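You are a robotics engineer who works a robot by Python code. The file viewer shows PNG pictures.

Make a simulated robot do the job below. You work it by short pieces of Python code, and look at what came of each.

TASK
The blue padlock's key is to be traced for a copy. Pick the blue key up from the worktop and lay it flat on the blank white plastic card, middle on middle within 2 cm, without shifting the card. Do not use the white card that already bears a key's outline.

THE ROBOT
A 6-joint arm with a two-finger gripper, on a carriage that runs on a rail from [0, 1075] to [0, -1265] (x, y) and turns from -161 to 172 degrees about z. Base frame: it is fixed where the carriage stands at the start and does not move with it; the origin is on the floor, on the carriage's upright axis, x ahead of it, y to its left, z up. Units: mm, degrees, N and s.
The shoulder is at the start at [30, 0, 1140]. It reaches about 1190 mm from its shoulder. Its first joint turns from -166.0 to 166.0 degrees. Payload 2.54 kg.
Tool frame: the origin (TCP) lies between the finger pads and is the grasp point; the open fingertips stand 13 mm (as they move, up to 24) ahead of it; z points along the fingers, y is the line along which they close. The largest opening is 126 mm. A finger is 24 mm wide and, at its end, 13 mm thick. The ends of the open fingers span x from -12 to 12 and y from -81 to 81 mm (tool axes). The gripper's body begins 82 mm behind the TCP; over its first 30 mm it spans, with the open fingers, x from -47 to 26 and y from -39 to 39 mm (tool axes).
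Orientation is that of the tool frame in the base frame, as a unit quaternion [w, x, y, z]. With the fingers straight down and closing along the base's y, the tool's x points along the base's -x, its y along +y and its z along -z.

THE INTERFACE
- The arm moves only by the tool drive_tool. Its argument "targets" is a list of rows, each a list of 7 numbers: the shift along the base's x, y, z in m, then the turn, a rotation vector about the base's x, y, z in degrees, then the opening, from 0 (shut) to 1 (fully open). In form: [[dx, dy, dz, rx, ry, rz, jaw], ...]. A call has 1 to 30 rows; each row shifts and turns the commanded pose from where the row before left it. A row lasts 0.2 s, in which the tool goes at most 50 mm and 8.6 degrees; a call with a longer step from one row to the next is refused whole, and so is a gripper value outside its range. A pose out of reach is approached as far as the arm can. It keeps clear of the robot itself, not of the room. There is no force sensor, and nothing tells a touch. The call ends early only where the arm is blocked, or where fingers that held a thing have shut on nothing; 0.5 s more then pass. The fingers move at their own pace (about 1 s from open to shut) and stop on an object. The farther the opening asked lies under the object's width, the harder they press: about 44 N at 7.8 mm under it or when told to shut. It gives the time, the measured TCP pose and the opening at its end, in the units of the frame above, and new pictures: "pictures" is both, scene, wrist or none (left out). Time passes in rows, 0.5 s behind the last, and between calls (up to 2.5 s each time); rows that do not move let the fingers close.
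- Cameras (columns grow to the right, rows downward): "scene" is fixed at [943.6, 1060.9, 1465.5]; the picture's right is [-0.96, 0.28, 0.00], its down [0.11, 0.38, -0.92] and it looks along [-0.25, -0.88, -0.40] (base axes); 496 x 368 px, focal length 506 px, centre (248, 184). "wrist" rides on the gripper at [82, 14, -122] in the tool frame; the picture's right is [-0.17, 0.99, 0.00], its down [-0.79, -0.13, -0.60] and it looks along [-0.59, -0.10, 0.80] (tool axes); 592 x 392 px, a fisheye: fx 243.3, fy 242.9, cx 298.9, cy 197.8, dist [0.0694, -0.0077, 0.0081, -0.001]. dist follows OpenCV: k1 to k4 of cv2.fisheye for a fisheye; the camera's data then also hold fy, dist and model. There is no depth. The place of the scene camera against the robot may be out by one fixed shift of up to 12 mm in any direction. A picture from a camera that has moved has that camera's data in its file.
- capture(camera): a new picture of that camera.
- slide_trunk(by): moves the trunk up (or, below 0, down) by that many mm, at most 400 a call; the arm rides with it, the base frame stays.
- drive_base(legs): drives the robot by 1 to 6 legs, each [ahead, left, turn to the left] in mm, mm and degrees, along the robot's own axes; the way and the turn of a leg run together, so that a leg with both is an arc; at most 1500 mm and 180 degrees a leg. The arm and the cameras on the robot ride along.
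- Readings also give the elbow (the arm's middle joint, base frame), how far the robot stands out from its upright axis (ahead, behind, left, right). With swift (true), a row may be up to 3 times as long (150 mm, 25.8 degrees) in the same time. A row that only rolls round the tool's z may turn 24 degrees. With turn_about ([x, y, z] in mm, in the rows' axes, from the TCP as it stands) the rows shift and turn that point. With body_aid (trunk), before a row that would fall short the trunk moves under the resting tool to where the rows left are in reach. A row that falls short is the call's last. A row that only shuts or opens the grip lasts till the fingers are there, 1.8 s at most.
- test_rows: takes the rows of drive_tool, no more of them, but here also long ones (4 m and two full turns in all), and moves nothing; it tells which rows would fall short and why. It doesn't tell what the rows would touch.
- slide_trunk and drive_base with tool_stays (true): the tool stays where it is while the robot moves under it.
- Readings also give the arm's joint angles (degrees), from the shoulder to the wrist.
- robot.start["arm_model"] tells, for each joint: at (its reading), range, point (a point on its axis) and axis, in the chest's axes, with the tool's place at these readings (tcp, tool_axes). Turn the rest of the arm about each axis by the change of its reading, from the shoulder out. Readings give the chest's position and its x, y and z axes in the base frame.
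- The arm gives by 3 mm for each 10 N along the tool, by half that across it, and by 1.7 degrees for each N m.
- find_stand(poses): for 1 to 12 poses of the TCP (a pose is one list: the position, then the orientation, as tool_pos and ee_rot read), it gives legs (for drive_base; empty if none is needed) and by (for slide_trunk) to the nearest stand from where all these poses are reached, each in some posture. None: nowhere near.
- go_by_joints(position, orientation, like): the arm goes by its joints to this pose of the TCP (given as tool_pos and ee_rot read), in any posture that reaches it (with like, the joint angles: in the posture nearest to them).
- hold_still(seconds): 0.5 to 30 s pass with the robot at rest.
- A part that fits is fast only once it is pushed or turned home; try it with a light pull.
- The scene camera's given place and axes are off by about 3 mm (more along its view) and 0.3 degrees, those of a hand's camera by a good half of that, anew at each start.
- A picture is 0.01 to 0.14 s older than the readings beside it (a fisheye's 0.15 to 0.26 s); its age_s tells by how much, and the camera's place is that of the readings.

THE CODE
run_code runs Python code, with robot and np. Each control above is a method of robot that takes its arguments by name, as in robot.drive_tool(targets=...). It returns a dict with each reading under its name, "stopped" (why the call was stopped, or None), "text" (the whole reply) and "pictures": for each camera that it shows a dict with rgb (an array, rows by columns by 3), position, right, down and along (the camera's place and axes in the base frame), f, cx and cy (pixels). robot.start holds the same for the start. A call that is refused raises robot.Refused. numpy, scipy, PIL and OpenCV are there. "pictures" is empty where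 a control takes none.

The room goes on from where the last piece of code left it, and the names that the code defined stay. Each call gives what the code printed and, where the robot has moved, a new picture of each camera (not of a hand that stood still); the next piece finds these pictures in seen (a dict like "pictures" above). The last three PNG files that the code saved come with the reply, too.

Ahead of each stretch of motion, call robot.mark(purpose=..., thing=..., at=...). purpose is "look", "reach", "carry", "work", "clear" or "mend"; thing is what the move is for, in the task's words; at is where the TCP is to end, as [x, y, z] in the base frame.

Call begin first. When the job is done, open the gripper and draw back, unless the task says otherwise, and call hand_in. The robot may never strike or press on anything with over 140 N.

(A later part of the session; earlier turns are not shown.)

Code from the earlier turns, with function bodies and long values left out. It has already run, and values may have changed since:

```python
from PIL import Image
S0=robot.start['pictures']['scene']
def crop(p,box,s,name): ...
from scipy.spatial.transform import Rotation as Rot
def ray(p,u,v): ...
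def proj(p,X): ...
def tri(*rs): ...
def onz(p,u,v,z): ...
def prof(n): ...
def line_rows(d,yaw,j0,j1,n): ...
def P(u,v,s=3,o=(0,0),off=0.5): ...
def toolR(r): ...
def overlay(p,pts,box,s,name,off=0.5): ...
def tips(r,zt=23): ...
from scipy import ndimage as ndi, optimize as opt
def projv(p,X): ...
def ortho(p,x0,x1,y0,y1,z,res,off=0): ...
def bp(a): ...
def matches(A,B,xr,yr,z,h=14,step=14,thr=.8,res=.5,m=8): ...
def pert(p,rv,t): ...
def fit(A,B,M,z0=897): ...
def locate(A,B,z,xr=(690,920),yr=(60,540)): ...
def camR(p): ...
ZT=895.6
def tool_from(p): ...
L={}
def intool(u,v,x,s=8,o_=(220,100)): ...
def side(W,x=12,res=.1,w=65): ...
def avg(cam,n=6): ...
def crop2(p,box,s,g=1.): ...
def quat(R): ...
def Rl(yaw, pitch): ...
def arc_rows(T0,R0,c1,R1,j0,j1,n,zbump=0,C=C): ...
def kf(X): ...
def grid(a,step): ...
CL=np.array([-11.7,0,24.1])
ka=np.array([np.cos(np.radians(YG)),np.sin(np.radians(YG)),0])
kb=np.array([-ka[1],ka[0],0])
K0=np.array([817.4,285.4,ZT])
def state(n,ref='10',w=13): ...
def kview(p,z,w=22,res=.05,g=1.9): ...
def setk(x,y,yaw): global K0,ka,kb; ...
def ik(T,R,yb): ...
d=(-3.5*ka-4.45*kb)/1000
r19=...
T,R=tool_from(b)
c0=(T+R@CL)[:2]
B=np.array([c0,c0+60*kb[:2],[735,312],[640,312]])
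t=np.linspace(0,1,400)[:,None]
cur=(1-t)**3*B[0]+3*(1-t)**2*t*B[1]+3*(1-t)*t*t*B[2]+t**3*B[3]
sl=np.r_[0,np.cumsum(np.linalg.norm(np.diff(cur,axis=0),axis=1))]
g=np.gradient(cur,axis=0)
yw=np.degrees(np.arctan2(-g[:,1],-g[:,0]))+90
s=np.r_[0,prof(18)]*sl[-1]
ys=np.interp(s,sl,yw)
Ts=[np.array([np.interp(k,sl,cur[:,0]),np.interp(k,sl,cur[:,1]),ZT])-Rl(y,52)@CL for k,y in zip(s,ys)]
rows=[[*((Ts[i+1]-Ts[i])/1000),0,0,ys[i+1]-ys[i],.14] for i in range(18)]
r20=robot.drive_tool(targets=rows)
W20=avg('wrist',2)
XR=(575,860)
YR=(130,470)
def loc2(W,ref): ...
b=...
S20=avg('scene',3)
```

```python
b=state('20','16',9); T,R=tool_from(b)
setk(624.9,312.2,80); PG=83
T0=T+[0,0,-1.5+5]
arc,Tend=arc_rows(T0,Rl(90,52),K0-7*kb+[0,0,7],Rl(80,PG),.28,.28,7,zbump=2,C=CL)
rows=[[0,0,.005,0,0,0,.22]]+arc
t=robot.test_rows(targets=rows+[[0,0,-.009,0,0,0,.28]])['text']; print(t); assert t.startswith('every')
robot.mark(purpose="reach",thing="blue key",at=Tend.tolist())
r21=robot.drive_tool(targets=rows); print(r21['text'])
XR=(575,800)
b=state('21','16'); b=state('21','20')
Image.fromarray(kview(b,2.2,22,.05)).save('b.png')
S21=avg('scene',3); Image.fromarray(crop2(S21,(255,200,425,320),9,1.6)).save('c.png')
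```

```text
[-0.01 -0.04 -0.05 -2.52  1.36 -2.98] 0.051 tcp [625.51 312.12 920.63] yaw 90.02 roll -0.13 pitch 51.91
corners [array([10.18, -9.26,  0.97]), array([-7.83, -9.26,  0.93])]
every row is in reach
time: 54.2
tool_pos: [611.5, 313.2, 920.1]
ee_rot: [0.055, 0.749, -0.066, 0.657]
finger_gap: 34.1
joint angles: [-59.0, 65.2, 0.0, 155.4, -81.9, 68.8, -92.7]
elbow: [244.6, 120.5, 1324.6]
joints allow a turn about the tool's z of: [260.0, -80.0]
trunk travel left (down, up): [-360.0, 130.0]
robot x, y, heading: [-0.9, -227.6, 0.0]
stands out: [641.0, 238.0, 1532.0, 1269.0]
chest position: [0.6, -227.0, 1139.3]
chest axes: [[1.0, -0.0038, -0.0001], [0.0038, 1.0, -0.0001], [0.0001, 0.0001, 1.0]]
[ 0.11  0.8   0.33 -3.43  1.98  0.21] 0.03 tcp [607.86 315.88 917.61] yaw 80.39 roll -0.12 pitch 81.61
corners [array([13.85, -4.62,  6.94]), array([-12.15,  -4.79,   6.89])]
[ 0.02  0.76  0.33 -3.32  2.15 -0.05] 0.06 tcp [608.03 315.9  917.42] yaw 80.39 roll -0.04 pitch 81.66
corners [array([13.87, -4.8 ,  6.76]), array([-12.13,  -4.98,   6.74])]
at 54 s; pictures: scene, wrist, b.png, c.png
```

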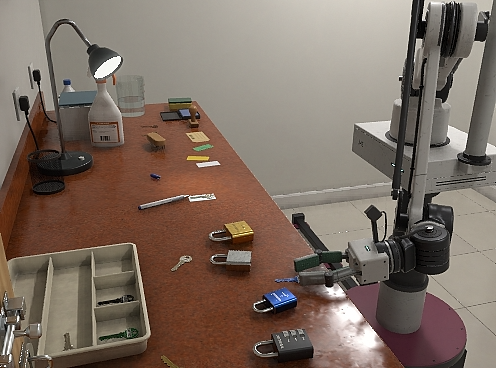

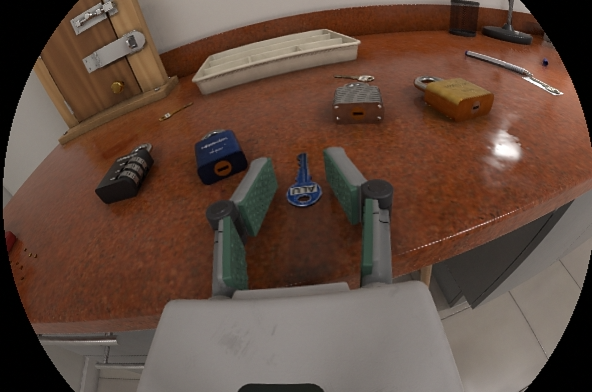

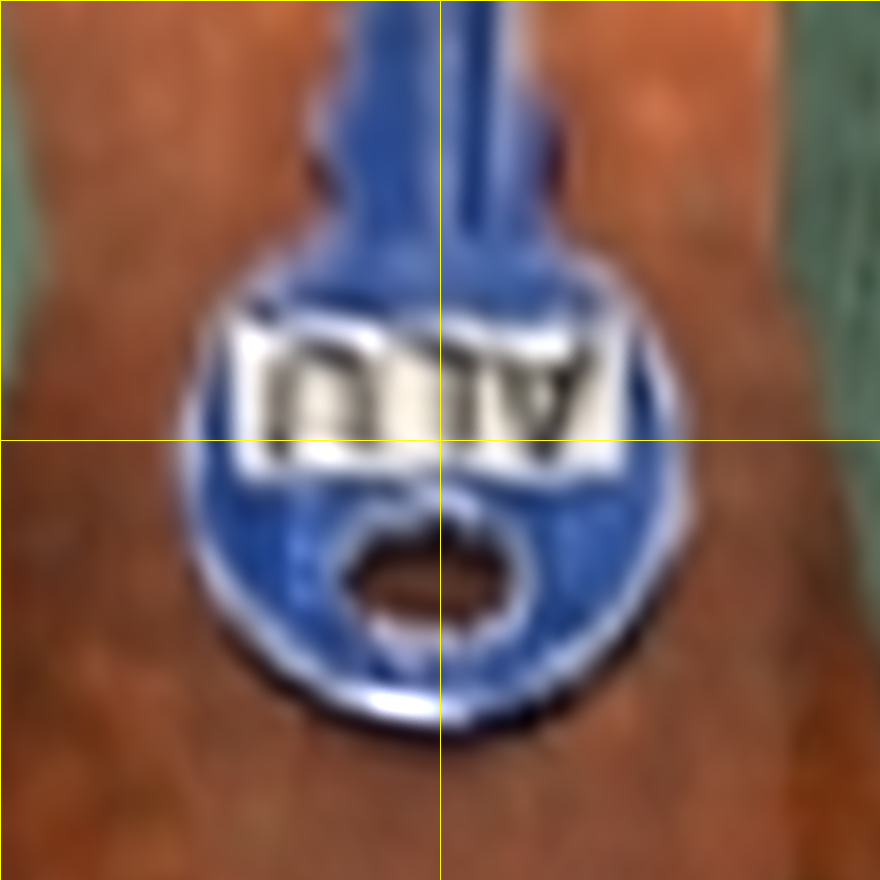

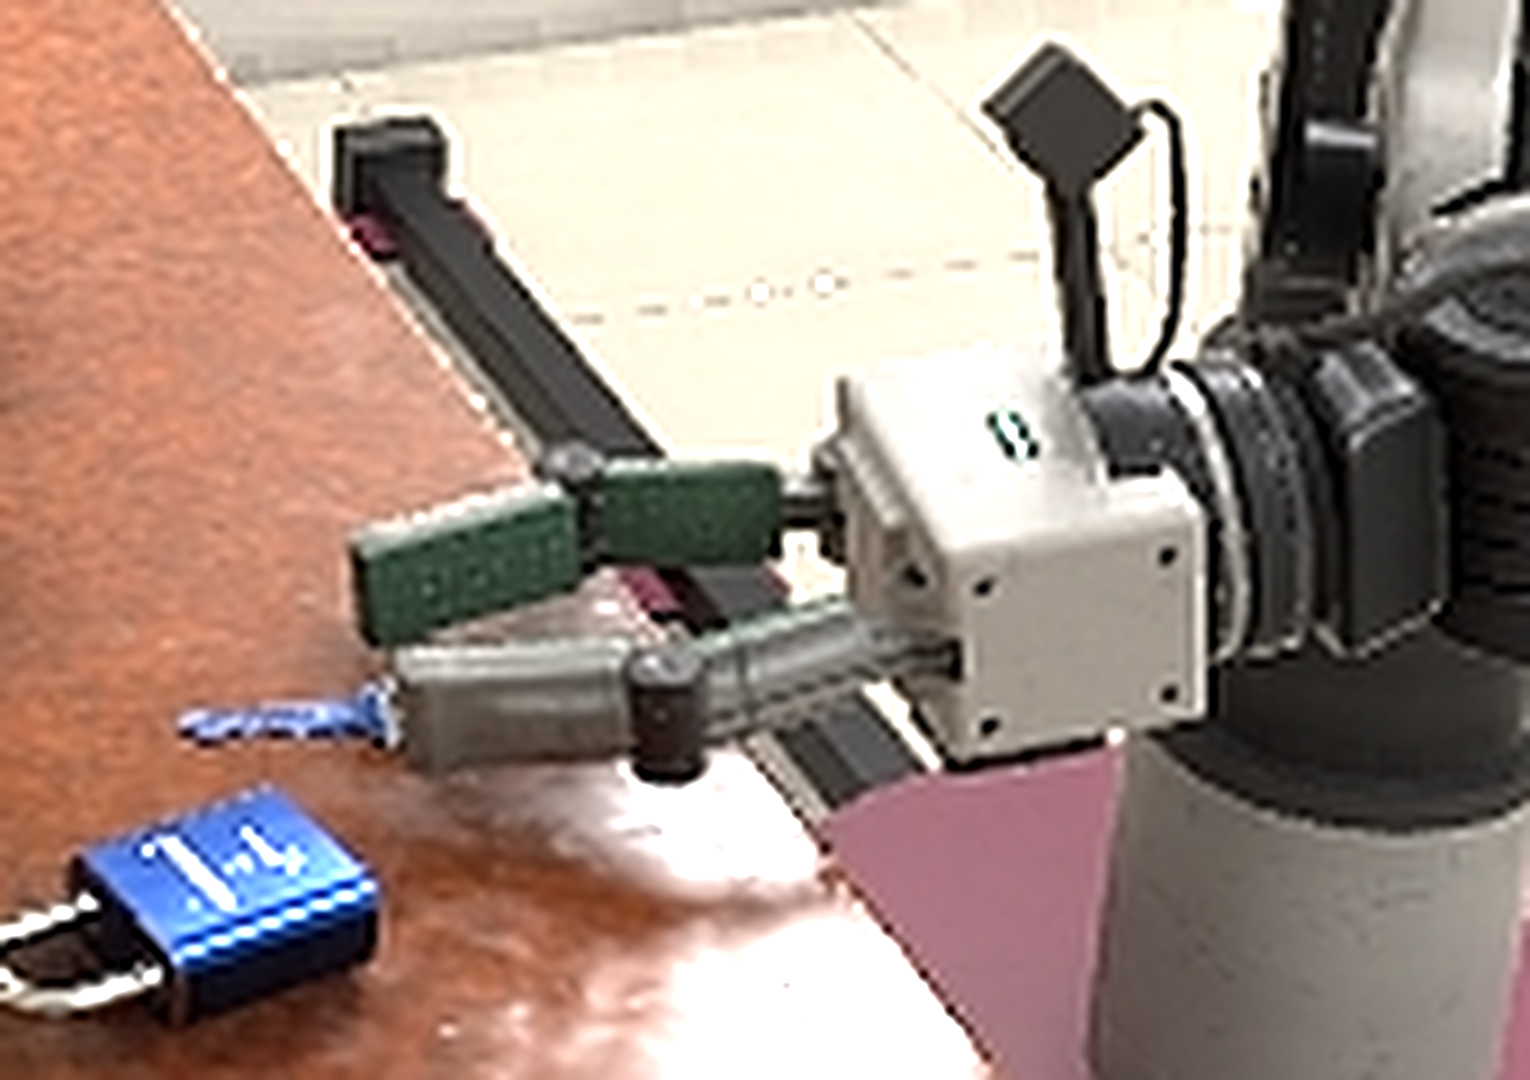

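```python
d=(-.6*ka-1.0*kb)/1000
robot.mark(purpose="reach",thing="blue key",at=[612.4,312.5,913])
r22=robot.drive_tool(targets=[[d[0],d[1],-.005,0,0,0,.28],[0,0,-.0022,0,0,0,.25],[0,0,-.0006,0,0,0,.25]]); print(r22['tool_pos'],r22['finger_gap'],r22['chest axes'],r22['stopped'])
b=state('22','21')
Image.fromarray(kview(b,2.2,22,.05)).save('b.png')
```

```text
[613.3, 313.2, 914.2] 30.1 [[1.0, -0.0038, 0.0003], [0.0038, 1.0, 0.0002], [-0.0003, -0.0002, 1.0]] None
[ 0.03  0.28 -0.1  -4.2   3.66 -2.68] 0.06 tcp [608.79 315.23 910.68] yaw 79.93 roll 0.07 pitch 82.71
corners [array([13.15, -6.04,  0.4 ]), array([-12.86,  -6.01,   0.43])]
at 55 s; pictures: scene, wrist, b.png
```

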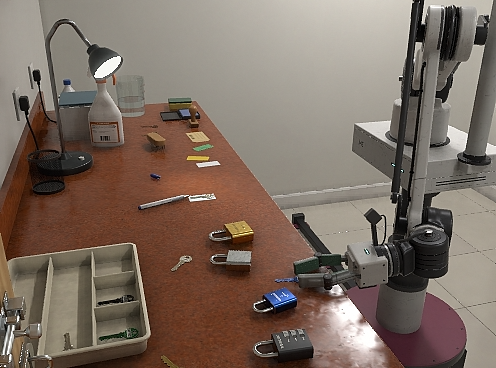

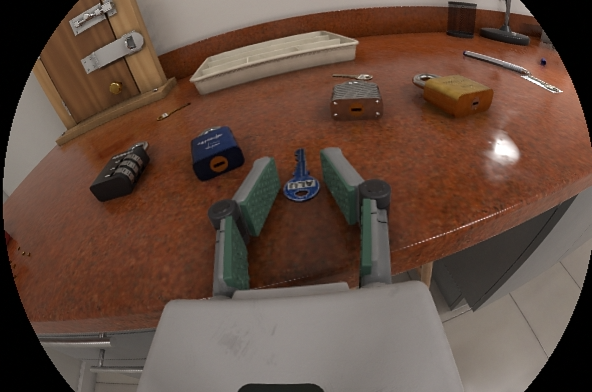

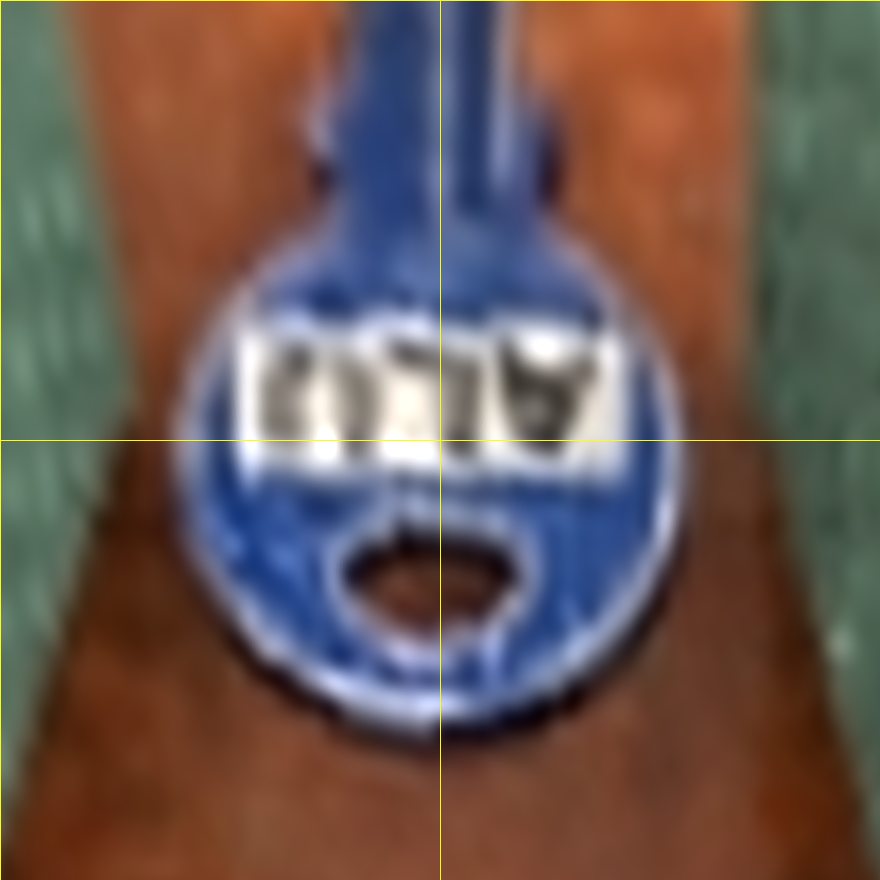

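```python
JG=.18
robot.mark(purpose="reach",thing="blue key",at=[613,313,914])
r23=robot.drive_tool(targets=[[0,0,0,0,0,0,.215],[0,0,0,0,0,0,JG]]); print(r23['tool_pos'],r23['finger_gap'],r23['stopped'])
b=state('23','21')
if r23['finger_gap']>22.6:
    robot.mark(purpose="carry",thing="blue key",at=[613,313,958])
    r24=robot.drive_tool(targets=[[0,0,z/1000,0,0,0,JG] for z in (2,4,7,10,11,8,3)]); print(r24['text'])
    b=state('24','21')
    Image.fromarray(np.hstack([crop2(L[n],(260,135,340,220),10,1.6) for n in('23','24')])).save('a.png')
    S24=avg('scene',3); Image.fromarray(crop2(S24,(255,200,425,320),9,1.6)).save('c.png')
else: Image.fromarray(kview(b,2.2,22,.05)).save('b.png')
```

```text
[611.6, 311.8, 914.8] 22.9 None
[-0.06 -0.03 -0.11 -4.85  3.57 -3.3 ] 0.086 tcp [608.57 314.2  910.67] yaw 79.82 roll 0.18 pitch 82.88
corners [array([12.02, -6.08,  0.43]), array([-13.98,  -6.  ,   0.51])]
time: 58.2
tool_pos: [613.2, 313.0, 958.5]
ee_rot: [0.058, 0.747, -0.065, 0.66]
finger_gap: 22.9
joint angles: [-59.0, 61.1, 0.0, 153.1, -82.3, 68.8, -92.8]
elbow: [234.0, 109.0, 1357.1]
joints allow a turn about the tool's z of: [260.0, -80.0]
trunk travel left (down, up): [-360.0, 130.0]
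robot x, y, heading: [-0.9, -227.6, 0.0]
stands out: [640.0, 238.0, 1532.0, 1269.0]
chest position: [0.5, -227.1, 1139.3]
chest axes: [[1.0, -0.0038, 0.0], [0.0038, 1.0, 0.0], [0.0, 0.0, 1.0]]
[-0.09  0.09 -0.16 -4.58  2.67 -3.06] 0.06 tcp [608.84 314.65 953.88] yaw 79.82 roll 0.21 pitch 82.77
corners [array([12.49, -6.23, 43.59]), array([-13.51,  -6.15,  43.68])]
at 58 s; pictures: scene, wrist, a.png, c.png
```

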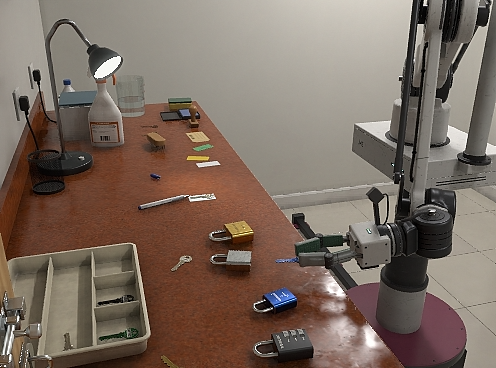

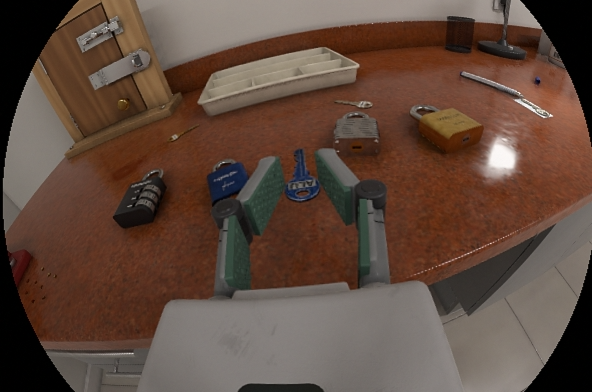

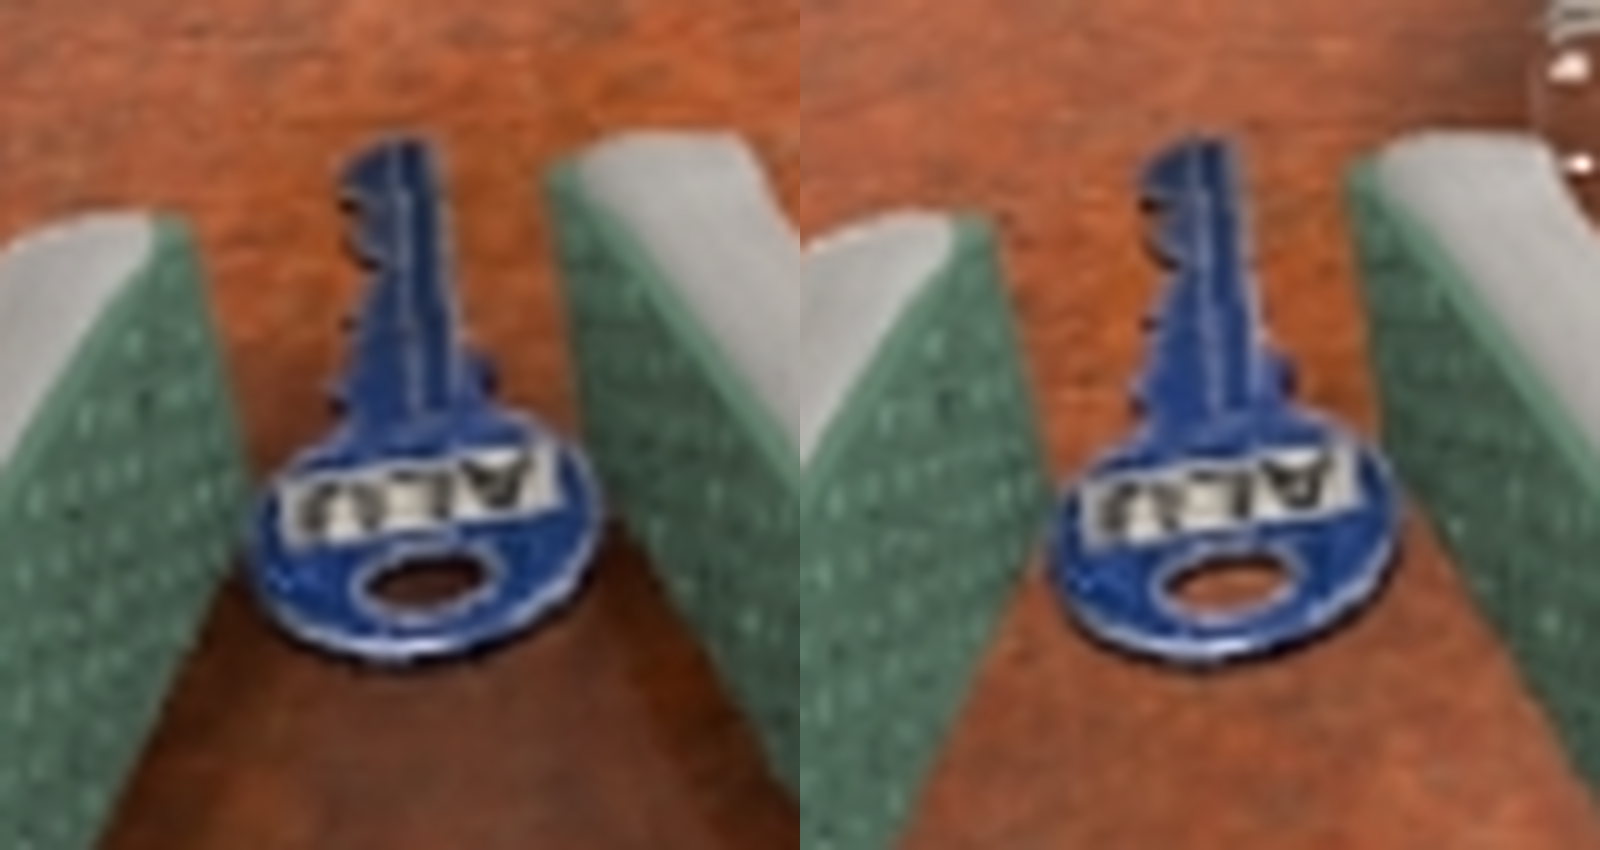

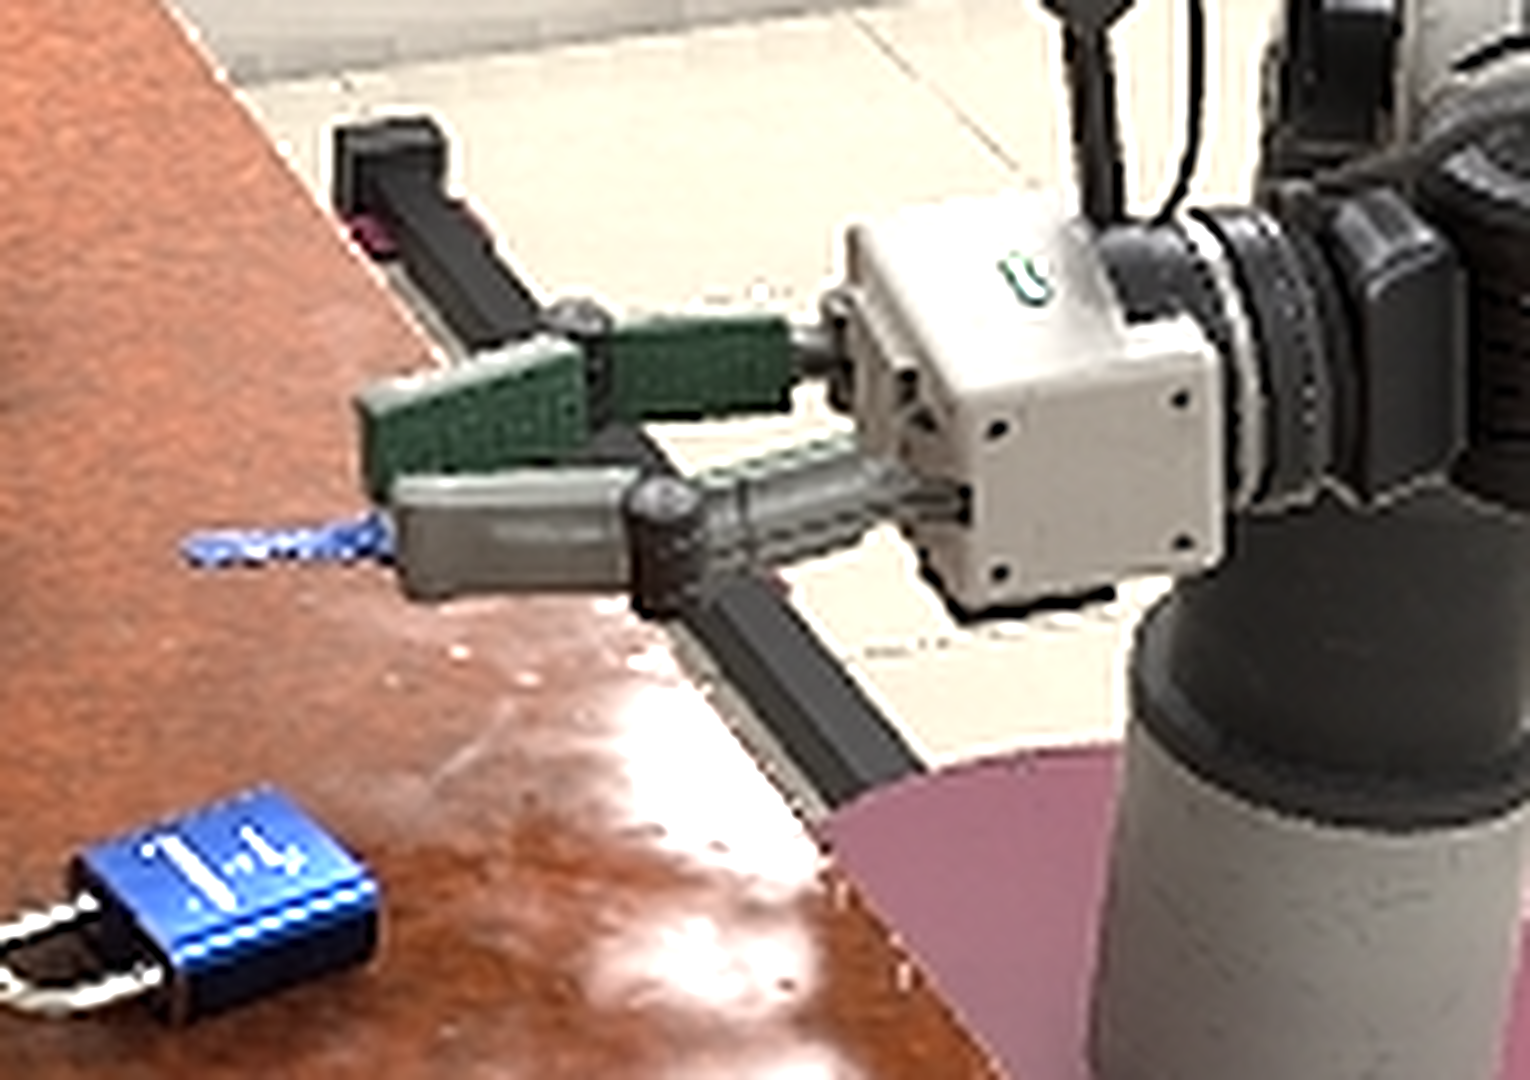

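```python
robot.mark(purpose="carry",thing="blue key",at=[613,-327,958])
r25=robot.drive_base(legs=[[0,-642,0]]); print(r25['text'])
W25=avg('wrist',3); S25=avg('scene',3)
Image.fromarray(crop2(W25,(200,110,440,270),6,1.5)).save('a.png')
Image.fromarray(crop2(S25,(170,110,300,190),10,1.4)).save('b.png')
```

```text
time: 61.9
tool_pos: [615.2, -327.1, 957.7]
ee_rot: [0.059, 0.746, -0.067, 0.66]
finger_gap: 22.9
joint angles: [-58.9, 61.1, 0.0, 153.1, -82.4, 68.8, -92.8]
elbow: [236.0, -527.5, 1354.0]
trunk travel left (down, up): [-360.0, 130.0]
robot x, y, heading: [1.2, -866.5, -0.3]
stands out: [641.0, 238.0, 2170.0, 633.0]
chest position: [1.0, -863.2, 1138.3]
chest axes: [[1.0, -0.0086, -0.0003], [0.0086, 1.0, 0.0], [0.0003, 0.0, 1.0]]
at 62 s; pictures: scene, wrist, a.png, b.png
```

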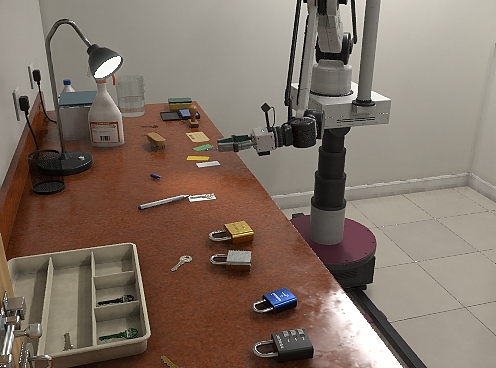

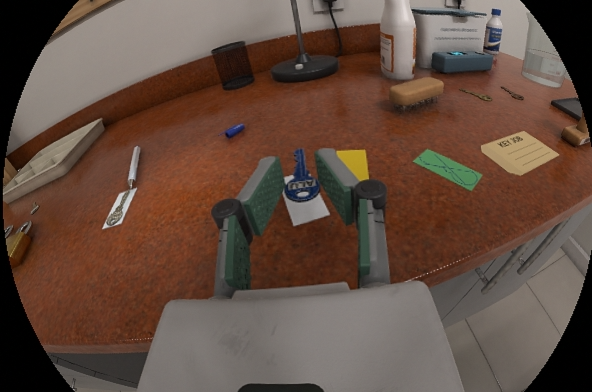

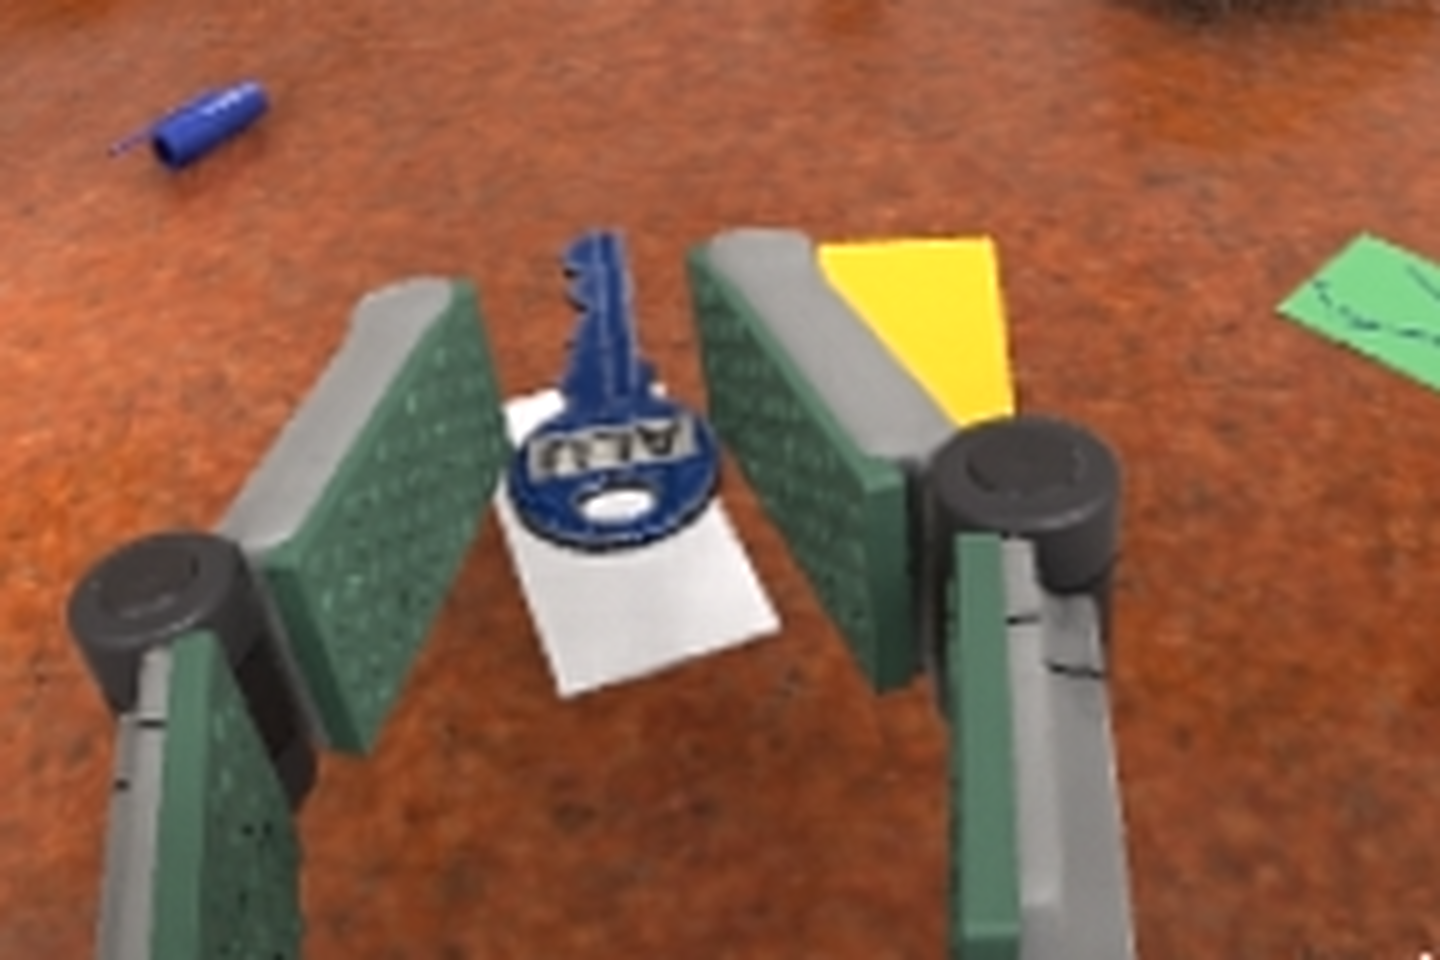

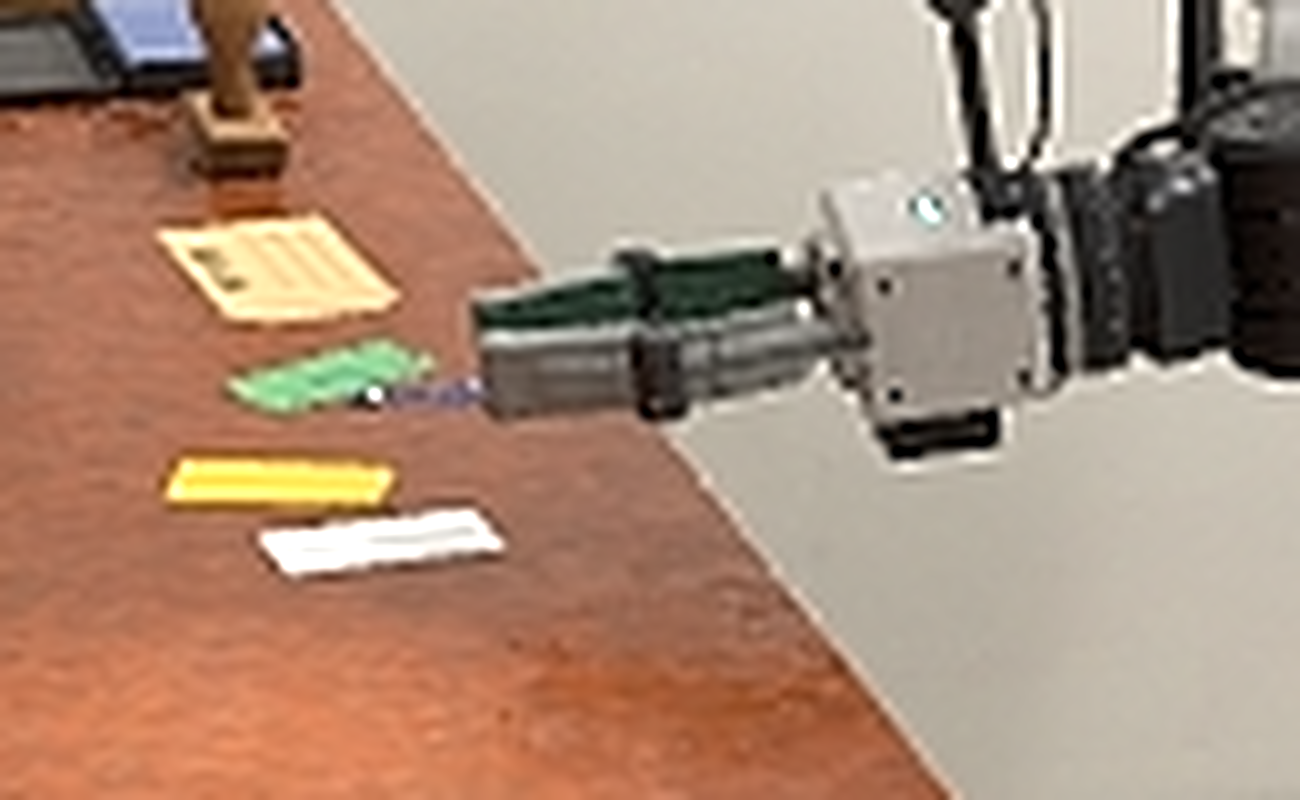

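```python
b=pert(W25,np.array([-.07,.03,-.13]),np.array([0,0,-3.2])); L['25']=b; T,R=tool_from(b); print('tcp',T,'corner height',(T+R@CL)[2]-ZT)
cs=np.array([onz(b,*P(u,v,6,(200,110),0),ZT+.8) for u,v in[(560,697),(781,627),(661,382),(503,405),(498,500)]]); print(cs)
ax=(cs[2]-cs[1]); ax2=cs[4]-cs[0]; print('len',np.linalg.norm(ax),'wid',np.linalg.norm(cs[0]-cs[1]),'yaw',np.degrees(np.arctan2(ax[1],ax[0])),np.degrees(np.arctan2(ax2[1],ax2[0])),'centre',(cs[0]+cs[2])/2)
Image.fromarray(grid(ortho(b,540,740,-420,-240,ZT+.8,.2,.5)*1.4,50)).save('a.png')
# the key in the tool's frame
T3,R3=tool_from(L['23'])
kp=[R3.T@(onz(L['23'],*P(u,v,10,(260,135),0),ZT+2.2)-T3) for u,v in[(412,138),(436,658),(250,548),(603,500)]]; print(kp)
KM=(kp[0]+kp[1])/2; print('key middle',KM,np.linalg.norm(kp[0]-kp[1]),'yaw in tool',np.degrees(np.arctan2(-(kp[0]-kp[1])[1],63)))
```

```text
tcp [ 617.1 -328.4  955. ] corner height 44.75184647410208
[[ 639.3 -317.9  896.4]
 [ 641.2 -350.8  896.4]
 [ 702.4 -347.7  896.4]
 [ 707.3 -320.3  896.4]
 [ 683.2 -315.7  896.4]]
len 61.24778186796778 wid 33.008591986454455 yaw 2.9360435951734347 2.848145091360754 centre [ 670.8 -332.8  896.4]
[array([-4.7,  0.8, 66.2]), array([-12.5,   0.7,   3.5]), array([-10.8, -12. ,  16.8]), array([-10.9,  12.8,  16.8])]
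key middle [-8.6  0.8 34.9] 63.19655028542838 yaw in tool -0.04081635203950391
at 62 s; pictures: a.png
```

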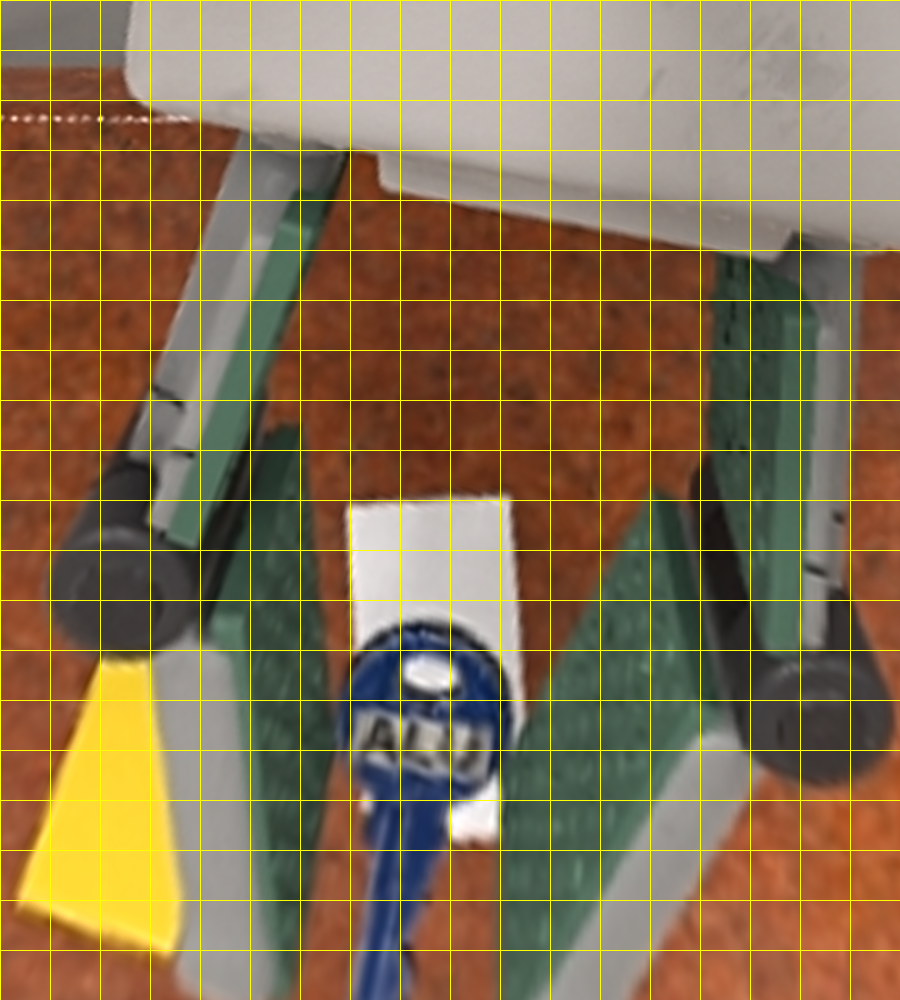

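```python
setk(674.1,-332.6,93)
T,R=tool_from(L['25']); y0=np.degrees(np.arctan2(-R[1,1],-R[0,1])); R1=Rot.from_euler('z',93-y0,degrees=True).as_matrix()@R
rows,Tend=arc_rows(T,R,K0+[-.7,0,2.2+9],R1,JG,JG,7,zbump=5,C=KM)
t=robot.test_rows(targets=rows+[[0,0,-.010,0,0,0,JG]])['text']; print(t,y0,Tend); assert t.startswith('every')
robot.mark(purpose="carry",thing="blue key",at=Tend.tolist())
r26=robot.drive_tool(targets=rows); print(r26['tool_pos'],r26['stopped'])
r26=robot.hold_still(seconds=.5); print(r26['text'])
XR=(580,820); YR=(-520,-140)
b=state('26','25'); T,R=tool_from(b); print('key middle',kf(T+R@KM),'tip',kf(T+R@kp[0]),'head end',kf(T+R@kp[1]),'body',T+R@[-26,-39,-88])
Image.fromarray(kview(b,.8,45,.1,1.4)).save('a.png')
S26=avg('scene',3); Image.fromarray(crop2(S26,(170,120,300,190),10,1.4)).save('b.png')
```

```text
every row is in reach 79.56403226181888 [ 639.9 -333.5  919.7]
[638.5, -332.7, 923.3] None
time: 64.4
tool_pos: [638.5, -332.7, 923.3]
ee_rot: [-0.02, 0.751, 0.021, 0.659]
finger_gap: 22.9
joint angles: [-54.6, 63.2, 0.0, 160.1, -80.5, 51.3, -95.8]
elbow: [267.1, -541.8, 1342.7]
trunk travel left (down, up): [-360.0, 130.0]
robot x, y, heading: [1.2, -866.9, -0.3]
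stands out: [662.0, 238.0, 2170.0, 632.0]
chest position: [0.7, -863.6, 1138.3]
chest axes: [[1.0, -0.0085, 0.0], [0.0085, 1.0, 0.0], [0.0, 0.0, 1.0]]
[-0.08  0.02 -0.14  2.44 -2.08 -3.52] 0.052 tcp [ 641.04 -334.52  918.46] yaw 92.99 roll 0.02 pitch 82.50
corners [array([12.81, 10.75,  8.11]), array([-13.19,  10.75,   8.12])]
key middle [-1.  -0.3  9.8] tip [ -1.  -31.9   9.6] head end [-0.9 31.3 10. ] body [ 548.5 -300.3  904.1]
at 64 s; pictures: scene, wrist, a.png, b.png
```

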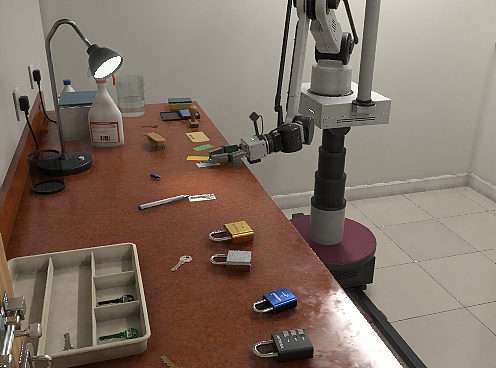

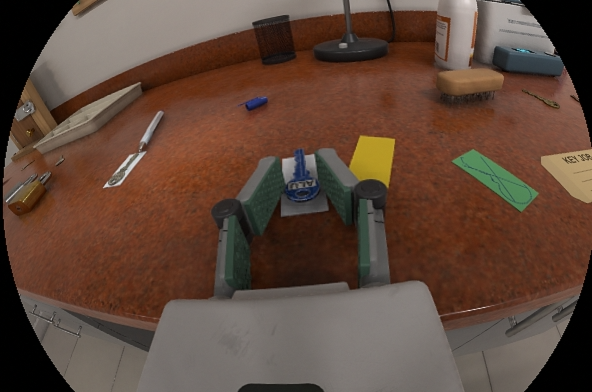

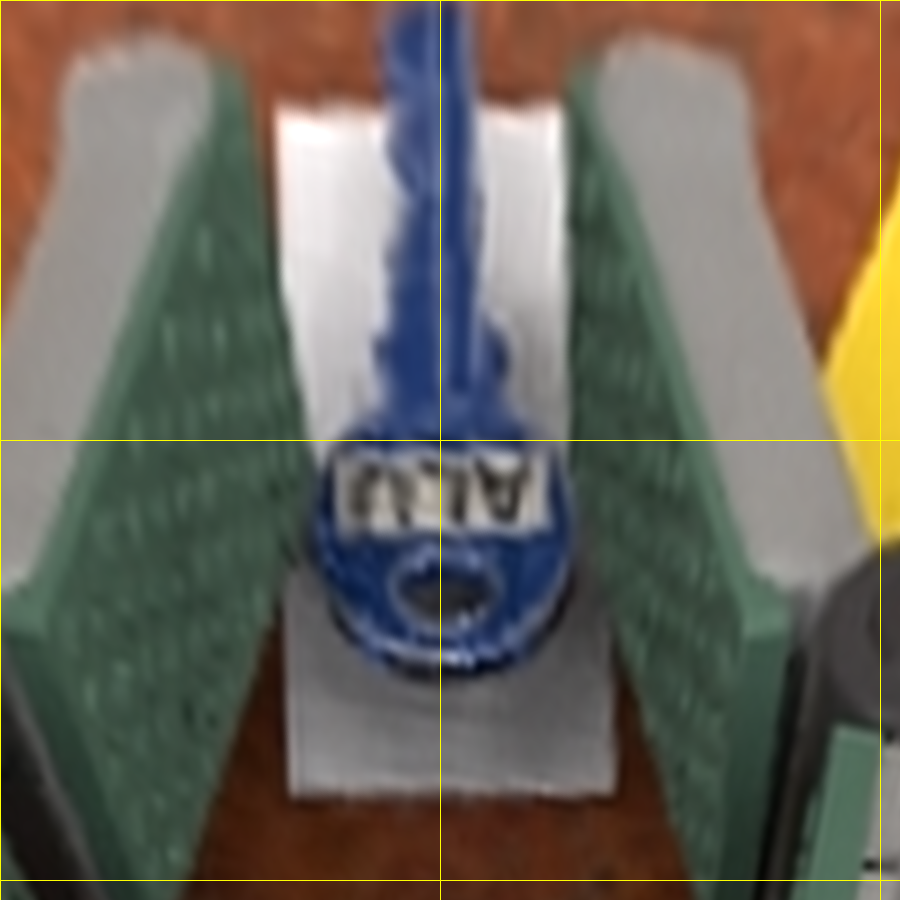

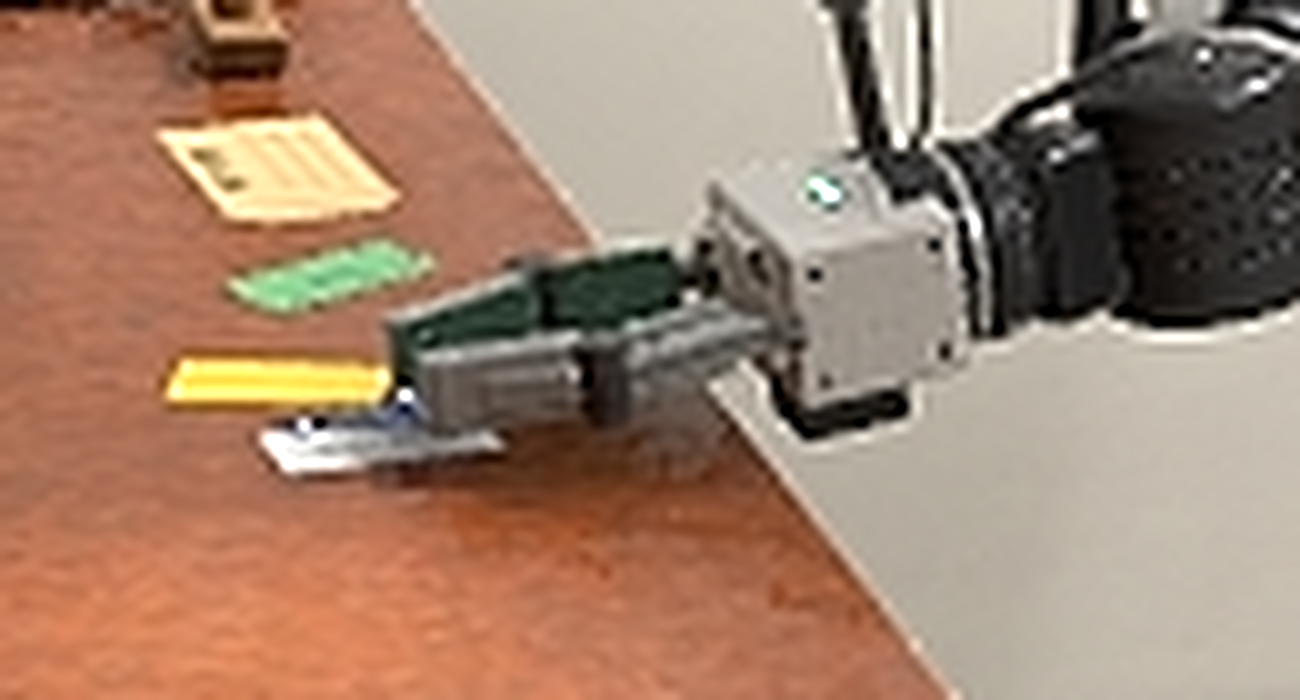

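```python
for ref in('24','16','20'):
  for n in('25','26'):
    try:
        M=matches(L[ref],L[n],(590,930),(-180,160),ZT,h=24,step=16,thr=.6,res=1.,m=14)
        X=[onz(L[ref],*u,ZT) for u,v in M]
        f=lambda x:np.r_[np.concatenate([(proj(pert(L[n],x[:3],x[3:]),p)-v)/.1 for p,(u,v) in zip(X,M)]),x[:3]/.2]
        s=opt.least_squares(f,np.zeros(6),loss='soft_l1'); T,R=tool_from(pert(L[n],s.x[:3],s.x[3:]))
        with np.printoptions(precision=2): print(ref,n,len(M),s.x,round(np.median(abs(s.fun))*.1,3),'corner h %.2f'%((T+R@CL)[2]-ZT))
    except Exception as e: print(ref,n,e)
```

```text
24 25 108 [ 0.18 -0.07  0.16 -7.88 -9.98 -0.46] 0.088 corner h 44.43
24 26 73 [ 0.12 -0.09  0.07 -8.24 -9.73 -0.28] 0.08 corner h 8.08
16 25 205 [  0.21  -0.01   0.31  -8.14 -13.51   0.65] 0.075 corner h 45.38
16 26 177 [  0.17  -0.03   0.23  -8.07 -12.9    0.16] 0.084 corner h 8.42
20 25 19 [  0.12  -0.1    0.21  -7.42 -10.25  -0.21] 0.041 corner h 44.74
20 26 11 [-0.01 -0.13 -0.11 -9.47 -8.46  0.34] 0.066 corner h 8.75
at 64 s; pictures: none, as the robot has not moved
```

```python
d=.1*ka/1000
robot.mark(purpose="carry",thing="blue key",at=[638.5,-332.6,917.3])
r27=robot.drive_tool(targets=[[d[0],d[1],-.003,0,0,1.0,JG],[0,0,-.002,0,0,0,JG],[0,0,-.001,0,0,0,JG],[0,0,0,0,0,0,JG]]); print(r27['tool_pos'],r27['finger_gap'],r27['chest axes'],r27['stopped'])
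b=state('27','26'); T,R=tool_from(b); print('key middle',kf(T+R@KM),'tip',kf(T+R@kp[0]),'head end',kf(T+R@kp[1]))
Image.fromarray(np.hstack([kview(L[n],.8,45,.1,1.4) for n in('26','27')])).save('a.png')
```

```text
[638.9, -333.9, 917.2] 22.9 [[1.0, -0.0085, 0.0], [0.0085, 1.0, 0.0], [0.0, 0.0, 1.0]] None
[-0.1   0.04 -0.13  1.61 -2.43 -3.41] 0.055 tcp [ 640.94 -334.76  913.41] yaw 94.00 roll 0.19 pitch 83.01
corners [array([12.93, 10.96,  3.22]), array([-13.07,  10.5 ,   3.31])]
key middle [-0.6 -0.4  5. ] tip [ -0.1 -32.    5.1] head end [-1.2 31.2  4.9]
at 65 s; pictures: scene, wrist, a.png
```

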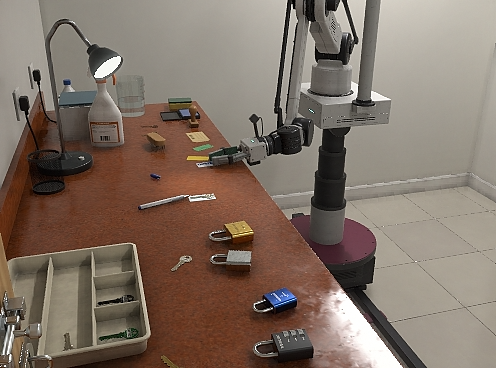

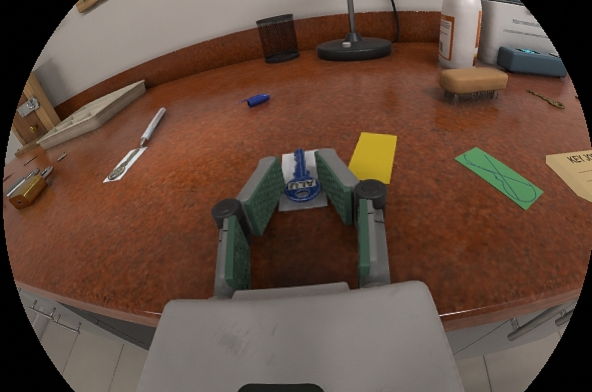

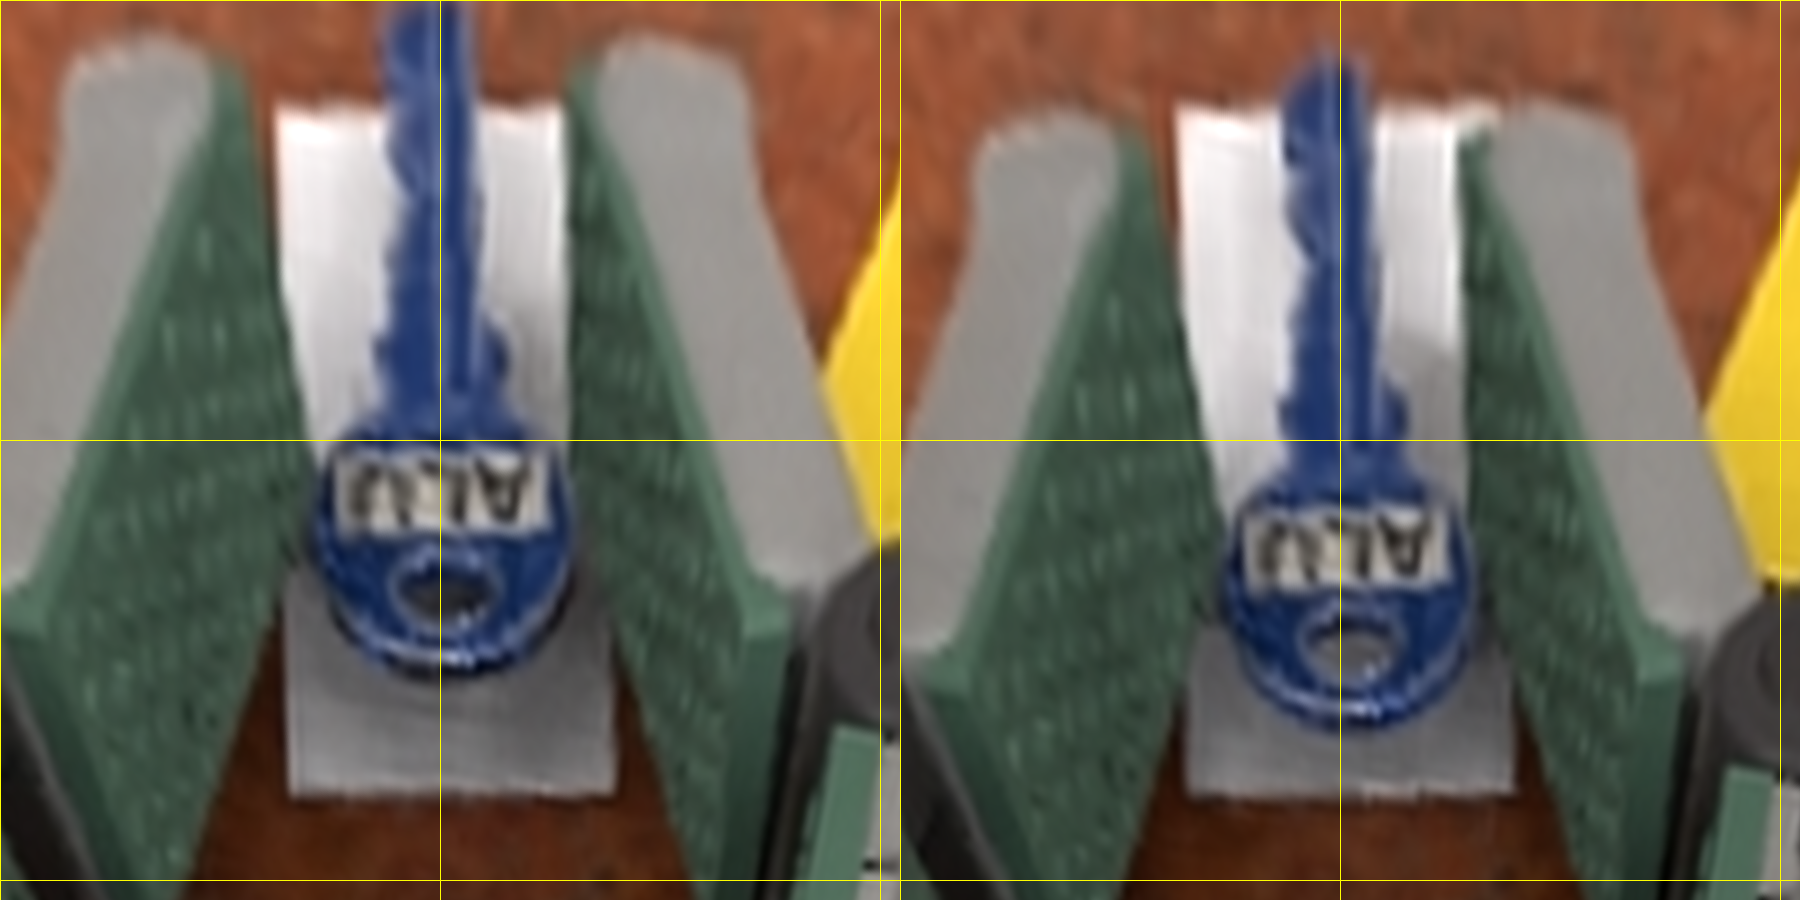

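```python
robot.mark(purpose="carry",thing="blue key",at=[638.9,-333.5,916])
r28=robot.drive_tool(targets=[[0,0,-.0011,0,0,0,JG]]); print(r28['tool_pos'],r28['chest axes'])
robot.mark(purpose="clear",thing="blue key",at=[549,-340,1011])
rows=[[0,0,0,0,0,0,.215],[0,0,0,0,0,0,.32]]+[[-bk*np.cos(.07)/1000,-bk*np.sin(.07)/1000,z/1000,0,0,0,j] for bk,z,j in[(0,6,.36),(3,14,.42),(12,21,.48),(22,22,.54),(26,18,.6),(19,10,.6),(8,4,.6)]]
t=robot.test_rows(targets=rows)['text']; print(t); assert t.startswith('every')
r29=robot.drive_tool(targets=rows); print(r29['text'])
b=state('29','26')
Image.fromarray(np.hstack([kview(L['26'],.8,45,.1,1.4),kview(b,.8,45,.1,1.2)])).save('a.png')
Image.fromarray(crop2(b,(250,160,350,240),12,1.3)).save('c.png')
S29=avg('scene',3); Image.fromarray(np.vstack([crop2(S,(130,120,300,210),8,1.3) for S in(S0,S29)])).save('b.png')
```

```text
[638.6, -333.1, 914.9] [[1.0, -0.0085, 0.0], [0.0085, 1.0, 0.0], [0.0, 0.0, 1.0]]
every row is in reach
time: 68.3
tool_pos: [547.9, -339.7, 1011.0]
ee_rot: [-0.024, 0.749, 0.028, 0.661]
finger_gap: 74.9
joint angles: [-61.2, 49.8, 0.0, 160.1, -81.5, 56.7, -94.7]
elbow: [198.2, -566.1, 1432.4]
joints allow a turn about the tool's z of: [260.0, -70.0]
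trunk travel left (down, up): [-360.0, 130.0]
robot x, y, heading: [1.2, -866.9, -0.3]
stands out: [572.0, 238.0, 2170.0, 632.0]
chest position: [0.6, -863.6, 1138.3]
chest axes: [[1.0, -0.0086, 0.0001], [0.0086, 1.0, 0.0], [-0.0001, 0.0, 1.0]]
[-0.04  0.18 -0.08  2.22 -0.38 -2.15] 0.064 tcp [ 551.24 -341.1  1007.69] yaw 93.98 roll 0.21 pitch 82.71
corners [array([ 11.27, 100.94,  97.38]), array([-14.72, 100.5 ,  97.48])]
at 68 s; pictures: scene, wrist, a.png, c.png, b.png
```

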